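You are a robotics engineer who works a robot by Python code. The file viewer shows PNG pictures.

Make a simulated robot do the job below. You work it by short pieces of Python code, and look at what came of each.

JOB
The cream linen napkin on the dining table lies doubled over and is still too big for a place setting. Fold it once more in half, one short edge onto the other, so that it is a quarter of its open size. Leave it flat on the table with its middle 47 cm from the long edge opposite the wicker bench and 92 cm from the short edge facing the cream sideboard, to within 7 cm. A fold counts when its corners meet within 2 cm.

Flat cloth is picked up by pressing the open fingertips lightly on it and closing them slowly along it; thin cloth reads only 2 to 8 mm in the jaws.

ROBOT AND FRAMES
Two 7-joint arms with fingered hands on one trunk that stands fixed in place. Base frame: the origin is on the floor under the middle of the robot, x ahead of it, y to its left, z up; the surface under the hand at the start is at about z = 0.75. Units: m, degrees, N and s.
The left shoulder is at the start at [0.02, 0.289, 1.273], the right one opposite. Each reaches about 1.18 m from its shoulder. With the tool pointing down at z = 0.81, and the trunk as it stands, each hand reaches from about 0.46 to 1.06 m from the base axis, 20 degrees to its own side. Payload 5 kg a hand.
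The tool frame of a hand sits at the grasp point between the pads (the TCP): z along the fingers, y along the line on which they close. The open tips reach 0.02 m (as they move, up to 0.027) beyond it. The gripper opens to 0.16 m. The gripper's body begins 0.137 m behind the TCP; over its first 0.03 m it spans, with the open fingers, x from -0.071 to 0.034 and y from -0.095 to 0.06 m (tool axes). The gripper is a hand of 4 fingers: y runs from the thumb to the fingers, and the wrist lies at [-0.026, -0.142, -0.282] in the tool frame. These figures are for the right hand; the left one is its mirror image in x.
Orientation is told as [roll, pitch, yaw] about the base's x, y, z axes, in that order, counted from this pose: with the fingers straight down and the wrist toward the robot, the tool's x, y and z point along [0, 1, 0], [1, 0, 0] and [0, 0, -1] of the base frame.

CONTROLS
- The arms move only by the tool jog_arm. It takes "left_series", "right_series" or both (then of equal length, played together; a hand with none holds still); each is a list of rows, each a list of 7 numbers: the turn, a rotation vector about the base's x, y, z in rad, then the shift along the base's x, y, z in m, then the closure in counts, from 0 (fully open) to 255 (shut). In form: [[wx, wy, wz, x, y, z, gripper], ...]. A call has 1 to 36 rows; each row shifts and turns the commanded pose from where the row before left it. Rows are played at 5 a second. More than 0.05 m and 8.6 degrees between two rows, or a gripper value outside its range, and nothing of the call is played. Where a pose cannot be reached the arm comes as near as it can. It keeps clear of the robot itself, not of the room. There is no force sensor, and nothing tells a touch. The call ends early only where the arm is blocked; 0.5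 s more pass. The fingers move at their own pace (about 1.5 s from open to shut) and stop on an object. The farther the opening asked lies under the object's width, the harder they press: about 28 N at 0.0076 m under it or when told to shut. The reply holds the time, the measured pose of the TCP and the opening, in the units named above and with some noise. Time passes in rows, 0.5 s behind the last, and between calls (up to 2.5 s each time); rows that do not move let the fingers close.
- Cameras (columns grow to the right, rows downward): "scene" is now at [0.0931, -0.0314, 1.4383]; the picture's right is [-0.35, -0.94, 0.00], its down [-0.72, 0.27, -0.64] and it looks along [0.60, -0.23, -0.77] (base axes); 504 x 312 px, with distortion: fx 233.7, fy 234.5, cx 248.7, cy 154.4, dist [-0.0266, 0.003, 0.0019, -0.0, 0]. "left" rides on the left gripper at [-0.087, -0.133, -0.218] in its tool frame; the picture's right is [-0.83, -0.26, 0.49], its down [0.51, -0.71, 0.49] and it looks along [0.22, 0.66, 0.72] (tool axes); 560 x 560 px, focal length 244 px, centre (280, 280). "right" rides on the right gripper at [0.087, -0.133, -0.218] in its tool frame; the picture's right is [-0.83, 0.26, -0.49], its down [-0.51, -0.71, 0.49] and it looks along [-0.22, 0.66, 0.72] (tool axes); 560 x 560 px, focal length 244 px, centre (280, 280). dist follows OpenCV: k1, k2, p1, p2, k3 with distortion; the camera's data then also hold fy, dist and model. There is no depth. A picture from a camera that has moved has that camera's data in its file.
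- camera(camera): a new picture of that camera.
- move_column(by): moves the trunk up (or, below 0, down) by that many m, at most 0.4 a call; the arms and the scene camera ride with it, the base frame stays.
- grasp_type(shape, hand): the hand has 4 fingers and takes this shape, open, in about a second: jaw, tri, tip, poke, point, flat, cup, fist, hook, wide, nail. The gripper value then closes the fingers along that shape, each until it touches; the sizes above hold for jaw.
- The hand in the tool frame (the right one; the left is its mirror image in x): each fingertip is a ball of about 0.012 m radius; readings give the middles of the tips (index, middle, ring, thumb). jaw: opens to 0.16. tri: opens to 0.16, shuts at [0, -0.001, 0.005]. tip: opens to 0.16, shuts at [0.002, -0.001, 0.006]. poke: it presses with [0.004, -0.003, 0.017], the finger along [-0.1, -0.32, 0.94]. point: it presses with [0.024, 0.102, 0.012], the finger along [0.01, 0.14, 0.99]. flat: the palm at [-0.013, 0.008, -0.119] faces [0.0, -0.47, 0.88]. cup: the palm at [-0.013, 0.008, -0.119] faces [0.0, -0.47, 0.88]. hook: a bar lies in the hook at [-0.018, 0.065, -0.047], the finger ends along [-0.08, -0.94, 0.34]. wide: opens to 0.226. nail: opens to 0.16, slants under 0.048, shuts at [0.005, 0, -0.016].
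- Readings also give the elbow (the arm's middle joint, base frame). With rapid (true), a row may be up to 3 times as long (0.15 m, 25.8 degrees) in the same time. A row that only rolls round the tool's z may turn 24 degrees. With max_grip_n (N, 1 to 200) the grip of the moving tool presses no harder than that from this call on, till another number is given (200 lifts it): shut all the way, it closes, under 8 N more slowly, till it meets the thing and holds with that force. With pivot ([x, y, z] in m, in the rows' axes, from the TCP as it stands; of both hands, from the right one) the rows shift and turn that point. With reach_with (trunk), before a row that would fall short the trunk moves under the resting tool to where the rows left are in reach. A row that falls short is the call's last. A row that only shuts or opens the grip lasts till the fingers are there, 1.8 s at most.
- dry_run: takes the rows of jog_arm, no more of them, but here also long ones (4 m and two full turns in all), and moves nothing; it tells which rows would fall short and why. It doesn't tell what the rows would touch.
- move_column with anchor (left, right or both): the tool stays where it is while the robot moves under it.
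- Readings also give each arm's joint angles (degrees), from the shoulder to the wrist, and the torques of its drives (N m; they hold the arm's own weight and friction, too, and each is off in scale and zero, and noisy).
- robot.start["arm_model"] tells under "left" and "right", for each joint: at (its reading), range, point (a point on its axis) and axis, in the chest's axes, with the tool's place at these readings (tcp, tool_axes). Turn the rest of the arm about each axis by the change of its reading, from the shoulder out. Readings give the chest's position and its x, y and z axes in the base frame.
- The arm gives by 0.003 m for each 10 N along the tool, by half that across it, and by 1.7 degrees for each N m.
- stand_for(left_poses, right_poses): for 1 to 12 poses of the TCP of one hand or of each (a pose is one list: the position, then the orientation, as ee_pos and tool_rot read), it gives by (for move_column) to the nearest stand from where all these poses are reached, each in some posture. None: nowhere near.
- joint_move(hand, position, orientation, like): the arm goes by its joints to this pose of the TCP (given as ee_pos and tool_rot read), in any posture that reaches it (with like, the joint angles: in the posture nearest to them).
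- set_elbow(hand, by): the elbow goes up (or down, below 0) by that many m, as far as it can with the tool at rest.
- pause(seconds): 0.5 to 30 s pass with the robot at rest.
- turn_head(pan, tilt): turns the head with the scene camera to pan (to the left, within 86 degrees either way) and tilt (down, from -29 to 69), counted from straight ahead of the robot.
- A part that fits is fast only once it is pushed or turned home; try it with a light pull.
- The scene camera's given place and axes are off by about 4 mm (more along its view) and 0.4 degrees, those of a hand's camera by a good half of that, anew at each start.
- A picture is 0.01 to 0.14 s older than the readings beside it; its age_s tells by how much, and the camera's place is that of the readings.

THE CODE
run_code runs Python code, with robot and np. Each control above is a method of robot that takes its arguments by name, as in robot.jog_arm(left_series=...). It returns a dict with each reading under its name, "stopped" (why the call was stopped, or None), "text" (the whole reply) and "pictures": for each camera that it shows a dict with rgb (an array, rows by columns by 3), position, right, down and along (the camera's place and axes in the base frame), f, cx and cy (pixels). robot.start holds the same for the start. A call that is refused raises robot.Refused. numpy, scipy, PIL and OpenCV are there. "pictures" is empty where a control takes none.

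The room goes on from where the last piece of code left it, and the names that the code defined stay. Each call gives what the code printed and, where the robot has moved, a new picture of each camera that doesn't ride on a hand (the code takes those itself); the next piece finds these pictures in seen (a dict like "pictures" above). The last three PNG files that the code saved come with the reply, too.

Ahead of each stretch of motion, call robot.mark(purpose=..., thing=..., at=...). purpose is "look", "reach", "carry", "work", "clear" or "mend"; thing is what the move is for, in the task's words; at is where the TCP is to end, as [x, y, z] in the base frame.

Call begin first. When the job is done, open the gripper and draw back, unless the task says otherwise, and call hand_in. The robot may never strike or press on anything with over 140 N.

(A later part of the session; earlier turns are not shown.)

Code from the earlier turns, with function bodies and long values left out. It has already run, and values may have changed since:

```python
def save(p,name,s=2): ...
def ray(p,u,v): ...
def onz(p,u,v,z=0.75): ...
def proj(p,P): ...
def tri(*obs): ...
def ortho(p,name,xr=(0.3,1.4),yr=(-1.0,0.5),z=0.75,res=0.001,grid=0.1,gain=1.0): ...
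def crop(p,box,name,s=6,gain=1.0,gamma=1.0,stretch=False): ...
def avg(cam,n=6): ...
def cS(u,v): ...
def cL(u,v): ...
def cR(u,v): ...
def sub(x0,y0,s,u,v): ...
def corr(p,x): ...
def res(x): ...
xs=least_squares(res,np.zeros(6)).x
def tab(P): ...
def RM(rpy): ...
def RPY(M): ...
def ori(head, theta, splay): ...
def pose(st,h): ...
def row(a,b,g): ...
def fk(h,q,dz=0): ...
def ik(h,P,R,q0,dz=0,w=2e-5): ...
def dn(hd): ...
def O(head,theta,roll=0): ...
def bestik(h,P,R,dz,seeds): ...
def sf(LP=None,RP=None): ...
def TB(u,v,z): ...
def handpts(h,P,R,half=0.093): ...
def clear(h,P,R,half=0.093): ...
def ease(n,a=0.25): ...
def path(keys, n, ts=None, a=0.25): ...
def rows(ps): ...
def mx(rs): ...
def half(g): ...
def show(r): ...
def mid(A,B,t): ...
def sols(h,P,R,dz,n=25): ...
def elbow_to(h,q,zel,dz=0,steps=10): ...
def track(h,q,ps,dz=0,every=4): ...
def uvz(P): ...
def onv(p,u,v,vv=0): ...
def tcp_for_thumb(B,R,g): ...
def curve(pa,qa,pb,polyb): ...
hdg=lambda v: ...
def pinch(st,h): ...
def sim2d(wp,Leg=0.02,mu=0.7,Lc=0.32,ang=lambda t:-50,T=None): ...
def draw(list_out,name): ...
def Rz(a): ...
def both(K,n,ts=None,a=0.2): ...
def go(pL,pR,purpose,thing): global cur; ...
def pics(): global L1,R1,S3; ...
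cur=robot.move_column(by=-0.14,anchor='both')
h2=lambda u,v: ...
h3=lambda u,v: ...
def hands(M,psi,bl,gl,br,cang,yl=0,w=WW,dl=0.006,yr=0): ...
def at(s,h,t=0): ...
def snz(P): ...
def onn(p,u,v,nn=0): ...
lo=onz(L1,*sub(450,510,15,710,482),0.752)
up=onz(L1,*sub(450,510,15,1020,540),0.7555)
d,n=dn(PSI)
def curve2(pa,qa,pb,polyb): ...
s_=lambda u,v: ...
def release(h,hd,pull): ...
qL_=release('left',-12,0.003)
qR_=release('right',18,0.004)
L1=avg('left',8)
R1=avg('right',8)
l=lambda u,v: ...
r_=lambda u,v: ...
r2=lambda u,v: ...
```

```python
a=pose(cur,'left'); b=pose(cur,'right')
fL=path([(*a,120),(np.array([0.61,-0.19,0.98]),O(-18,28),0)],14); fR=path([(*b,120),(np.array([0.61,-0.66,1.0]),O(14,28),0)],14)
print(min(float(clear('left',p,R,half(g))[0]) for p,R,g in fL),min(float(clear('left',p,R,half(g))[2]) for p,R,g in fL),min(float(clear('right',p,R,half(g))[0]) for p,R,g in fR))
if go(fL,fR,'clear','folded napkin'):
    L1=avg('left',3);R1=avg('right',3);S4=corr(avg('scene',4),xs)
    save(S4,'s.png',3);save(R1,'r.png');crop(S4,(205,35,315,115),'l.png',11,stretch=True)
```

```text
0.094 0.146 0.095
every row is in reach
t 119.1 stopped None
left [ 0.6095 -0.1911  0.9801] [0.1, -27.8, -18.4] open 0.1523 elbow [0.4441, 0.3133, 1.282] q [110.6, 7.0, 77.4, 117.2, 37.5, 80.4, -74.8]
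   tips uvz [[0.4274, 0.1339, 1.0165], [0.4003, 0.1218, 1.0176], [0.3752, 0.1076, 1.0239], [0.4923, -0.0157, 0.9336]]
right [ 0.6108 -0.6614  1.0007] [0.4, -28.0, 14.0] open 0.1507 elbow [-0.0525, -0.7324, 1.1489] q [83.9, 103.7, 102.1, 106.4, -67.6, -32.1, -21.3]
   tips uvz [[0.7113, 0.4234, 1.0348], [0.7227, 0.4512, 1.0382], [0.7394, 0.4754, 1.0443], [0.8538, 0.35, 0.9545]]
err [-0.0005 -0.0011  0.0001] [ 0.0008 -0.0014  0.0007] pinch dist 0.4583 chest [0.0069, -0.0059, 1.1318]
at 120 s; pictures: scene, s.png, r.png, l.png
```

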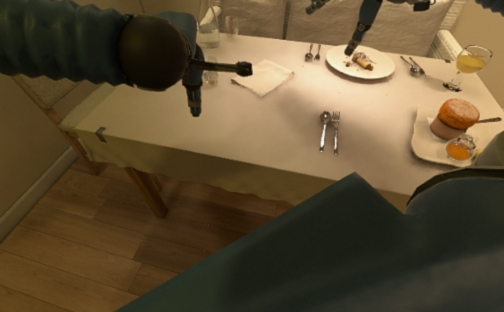

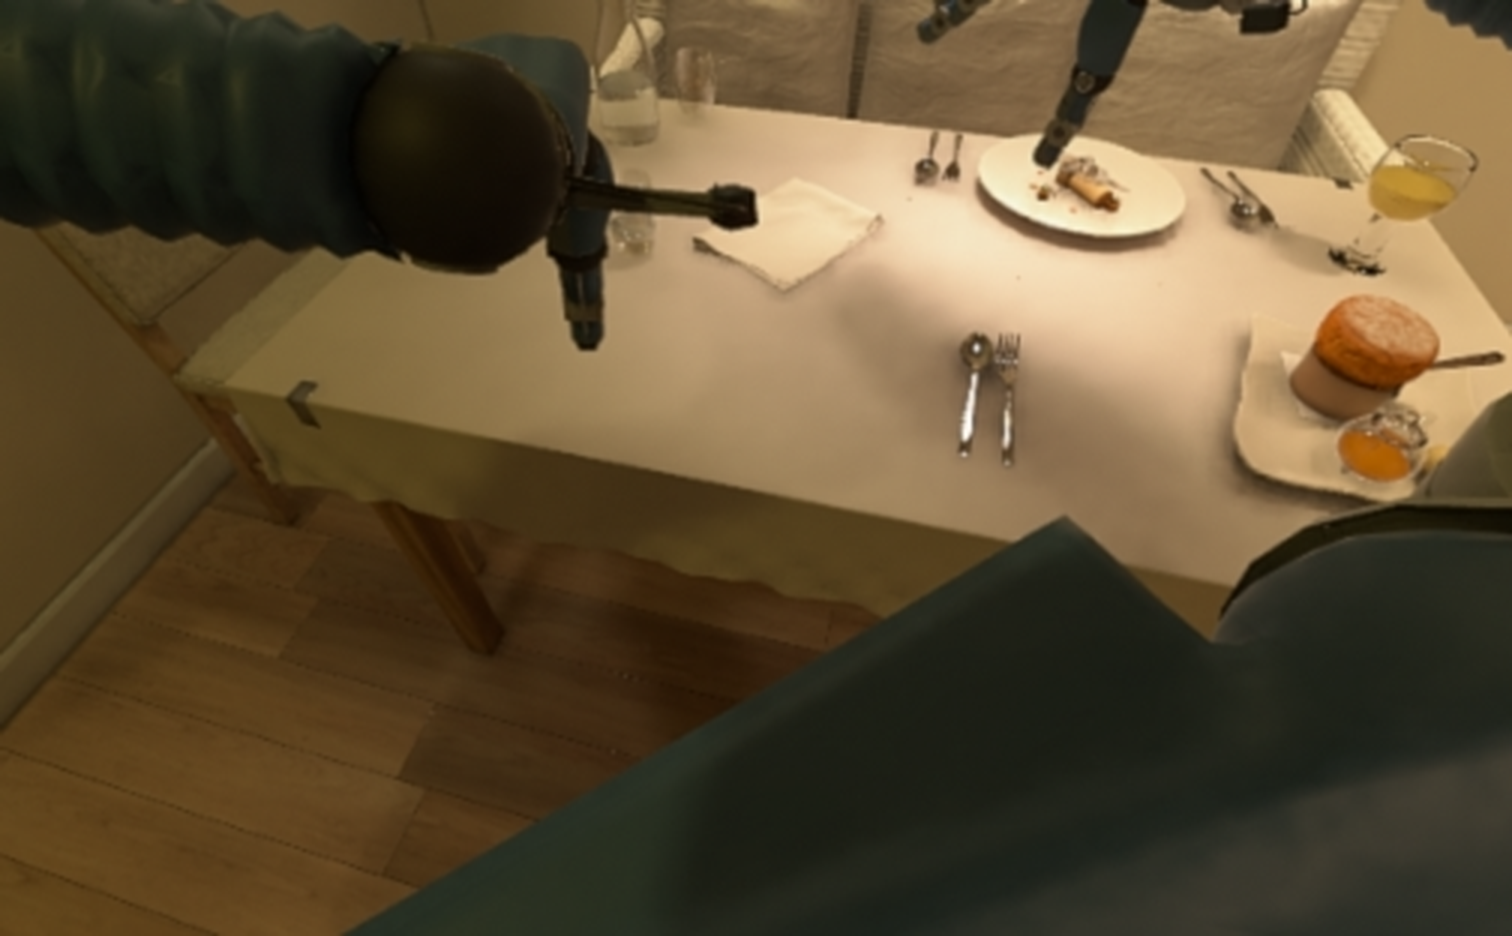

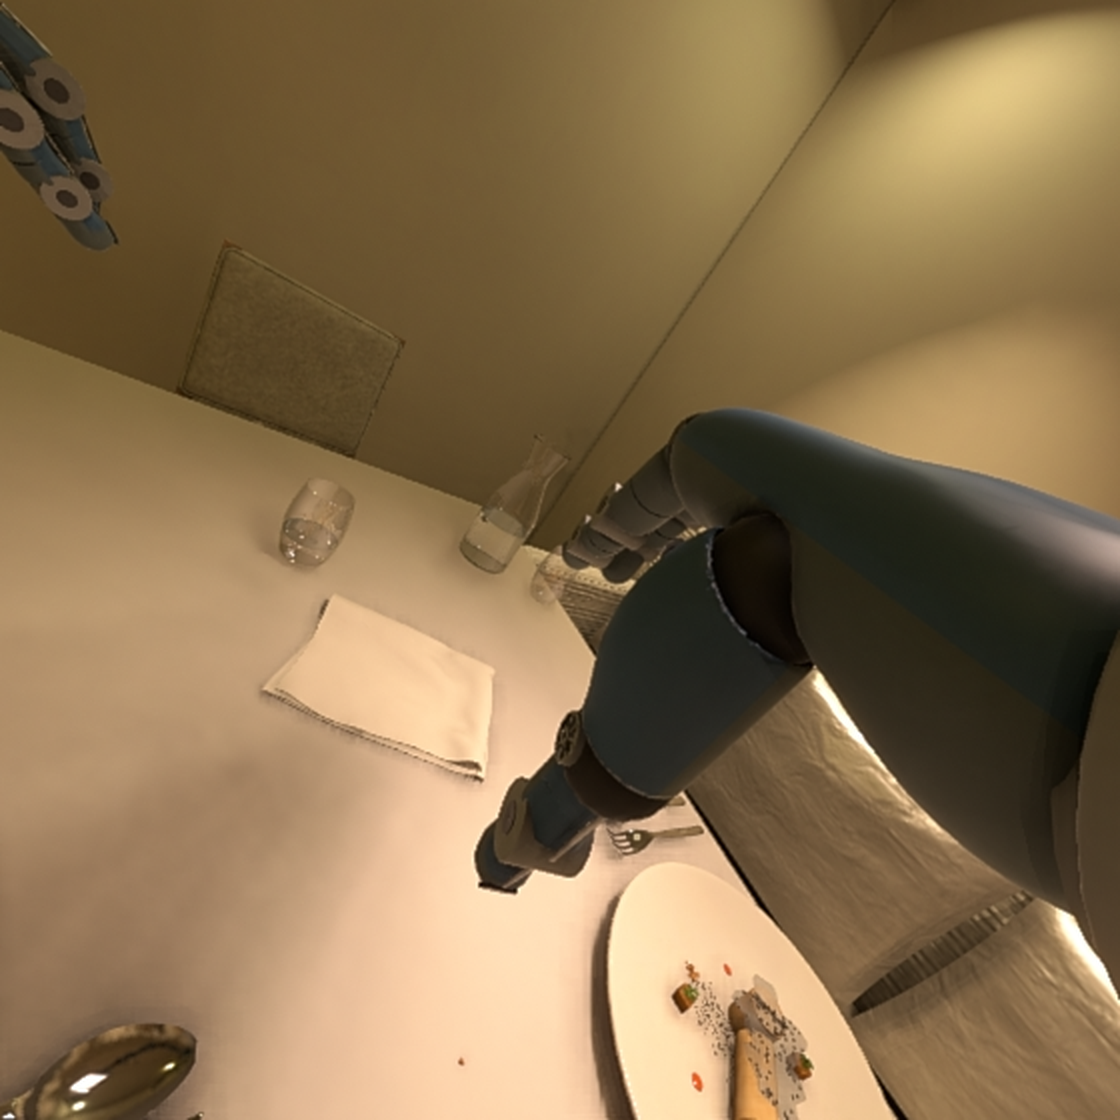

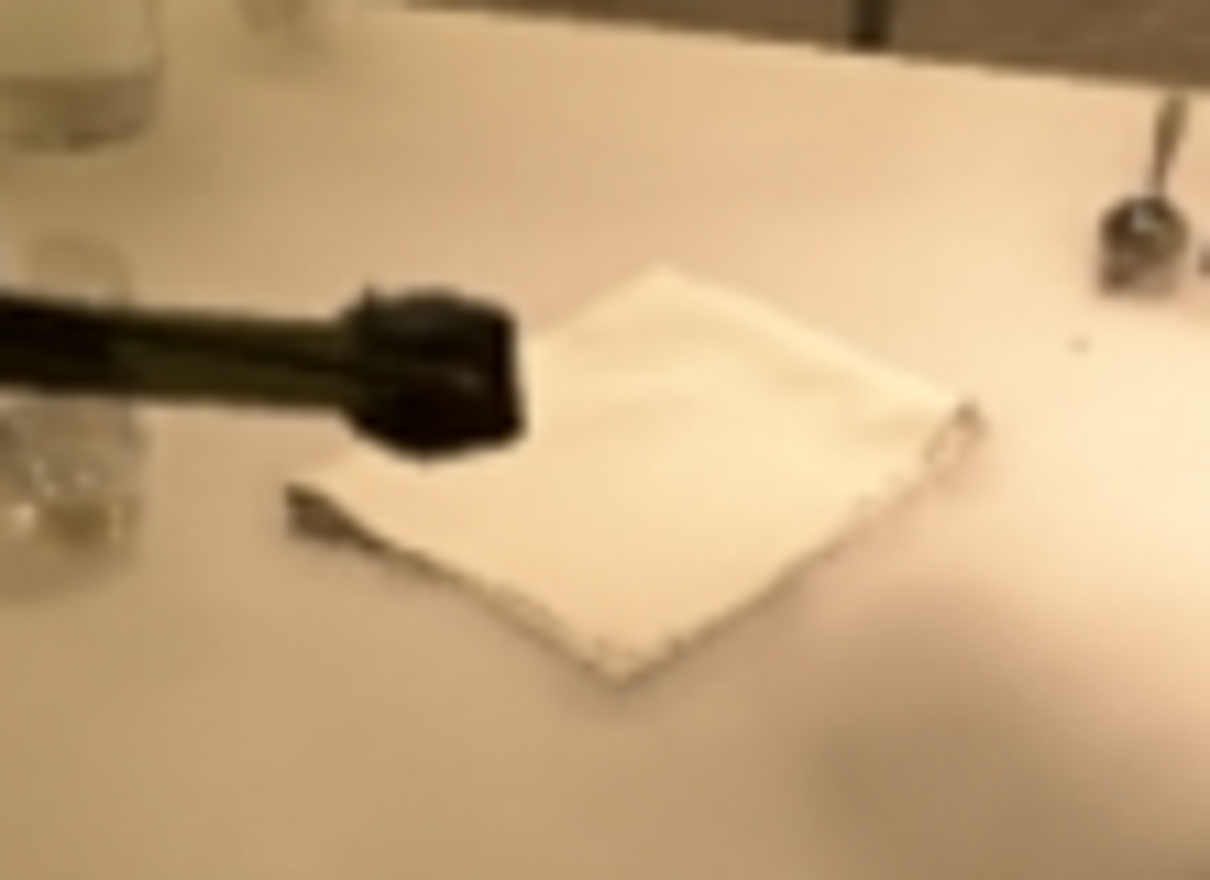

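```python
s_=lambda u,v: sub(205,35,11,u,v)
Cs=[tri((S4,*s_(*p)),(R1,*h2(*q)))[0] for p,q in [((620,683),(263,688)),((980,418),(485,772)),((660,268),(494,670)),((290,490),(333,596))]]
for c in Cs: print(uvz(c))
m=tab(np.mean(Cs,0)); print('from near long edge',m[1]+0.003,'from sideboard edge',1.489-m[0],[round(float(np.linalg.norm((Cs[i]-Cs[i-1])[:2])),3) for i in range(4)])
print('glass',onz(R1,*h2(315,535),0.797))
crop(R1,(120,285,260,400),'r.png',9,stretch=True)
```

```text
[0.5877 0.3232 0.753 ]
[0.6885 0.5223 0.7578]
[0.5472 0.5879 0.7662]
[0.4451 0.3977 0.7607]
from near long edge 0.4607796146198617 from sideboard edge 0.9218687799162346 [0.161, 0.223, 0.156, 0.216]
glass [ 0.88159764 -0.36240992  0.797     ]
at 120 s; pictures: r.png
```

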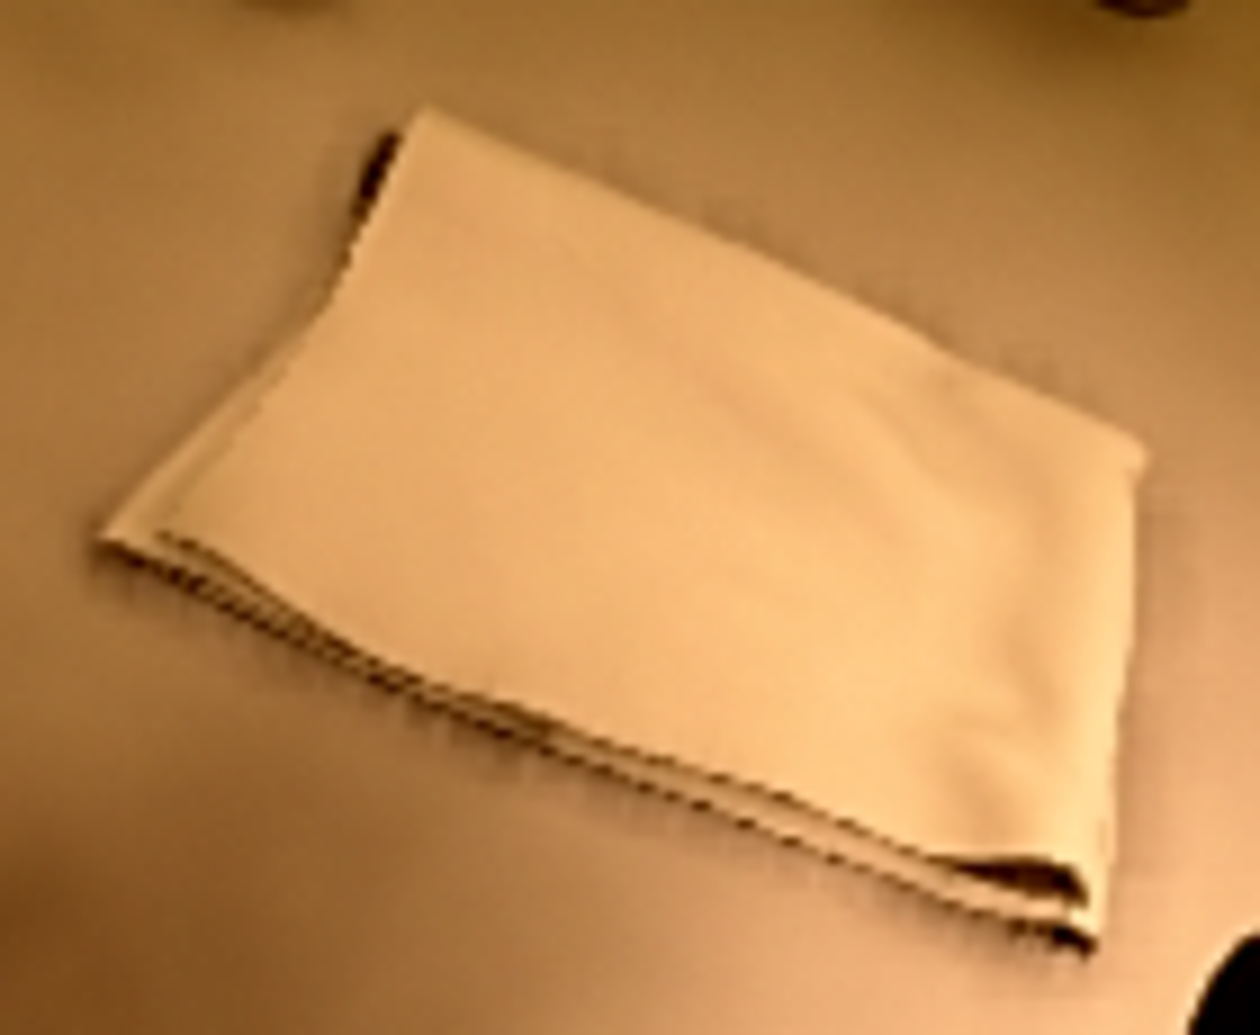

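Request:
hand_in()

```text
Handed in.
```

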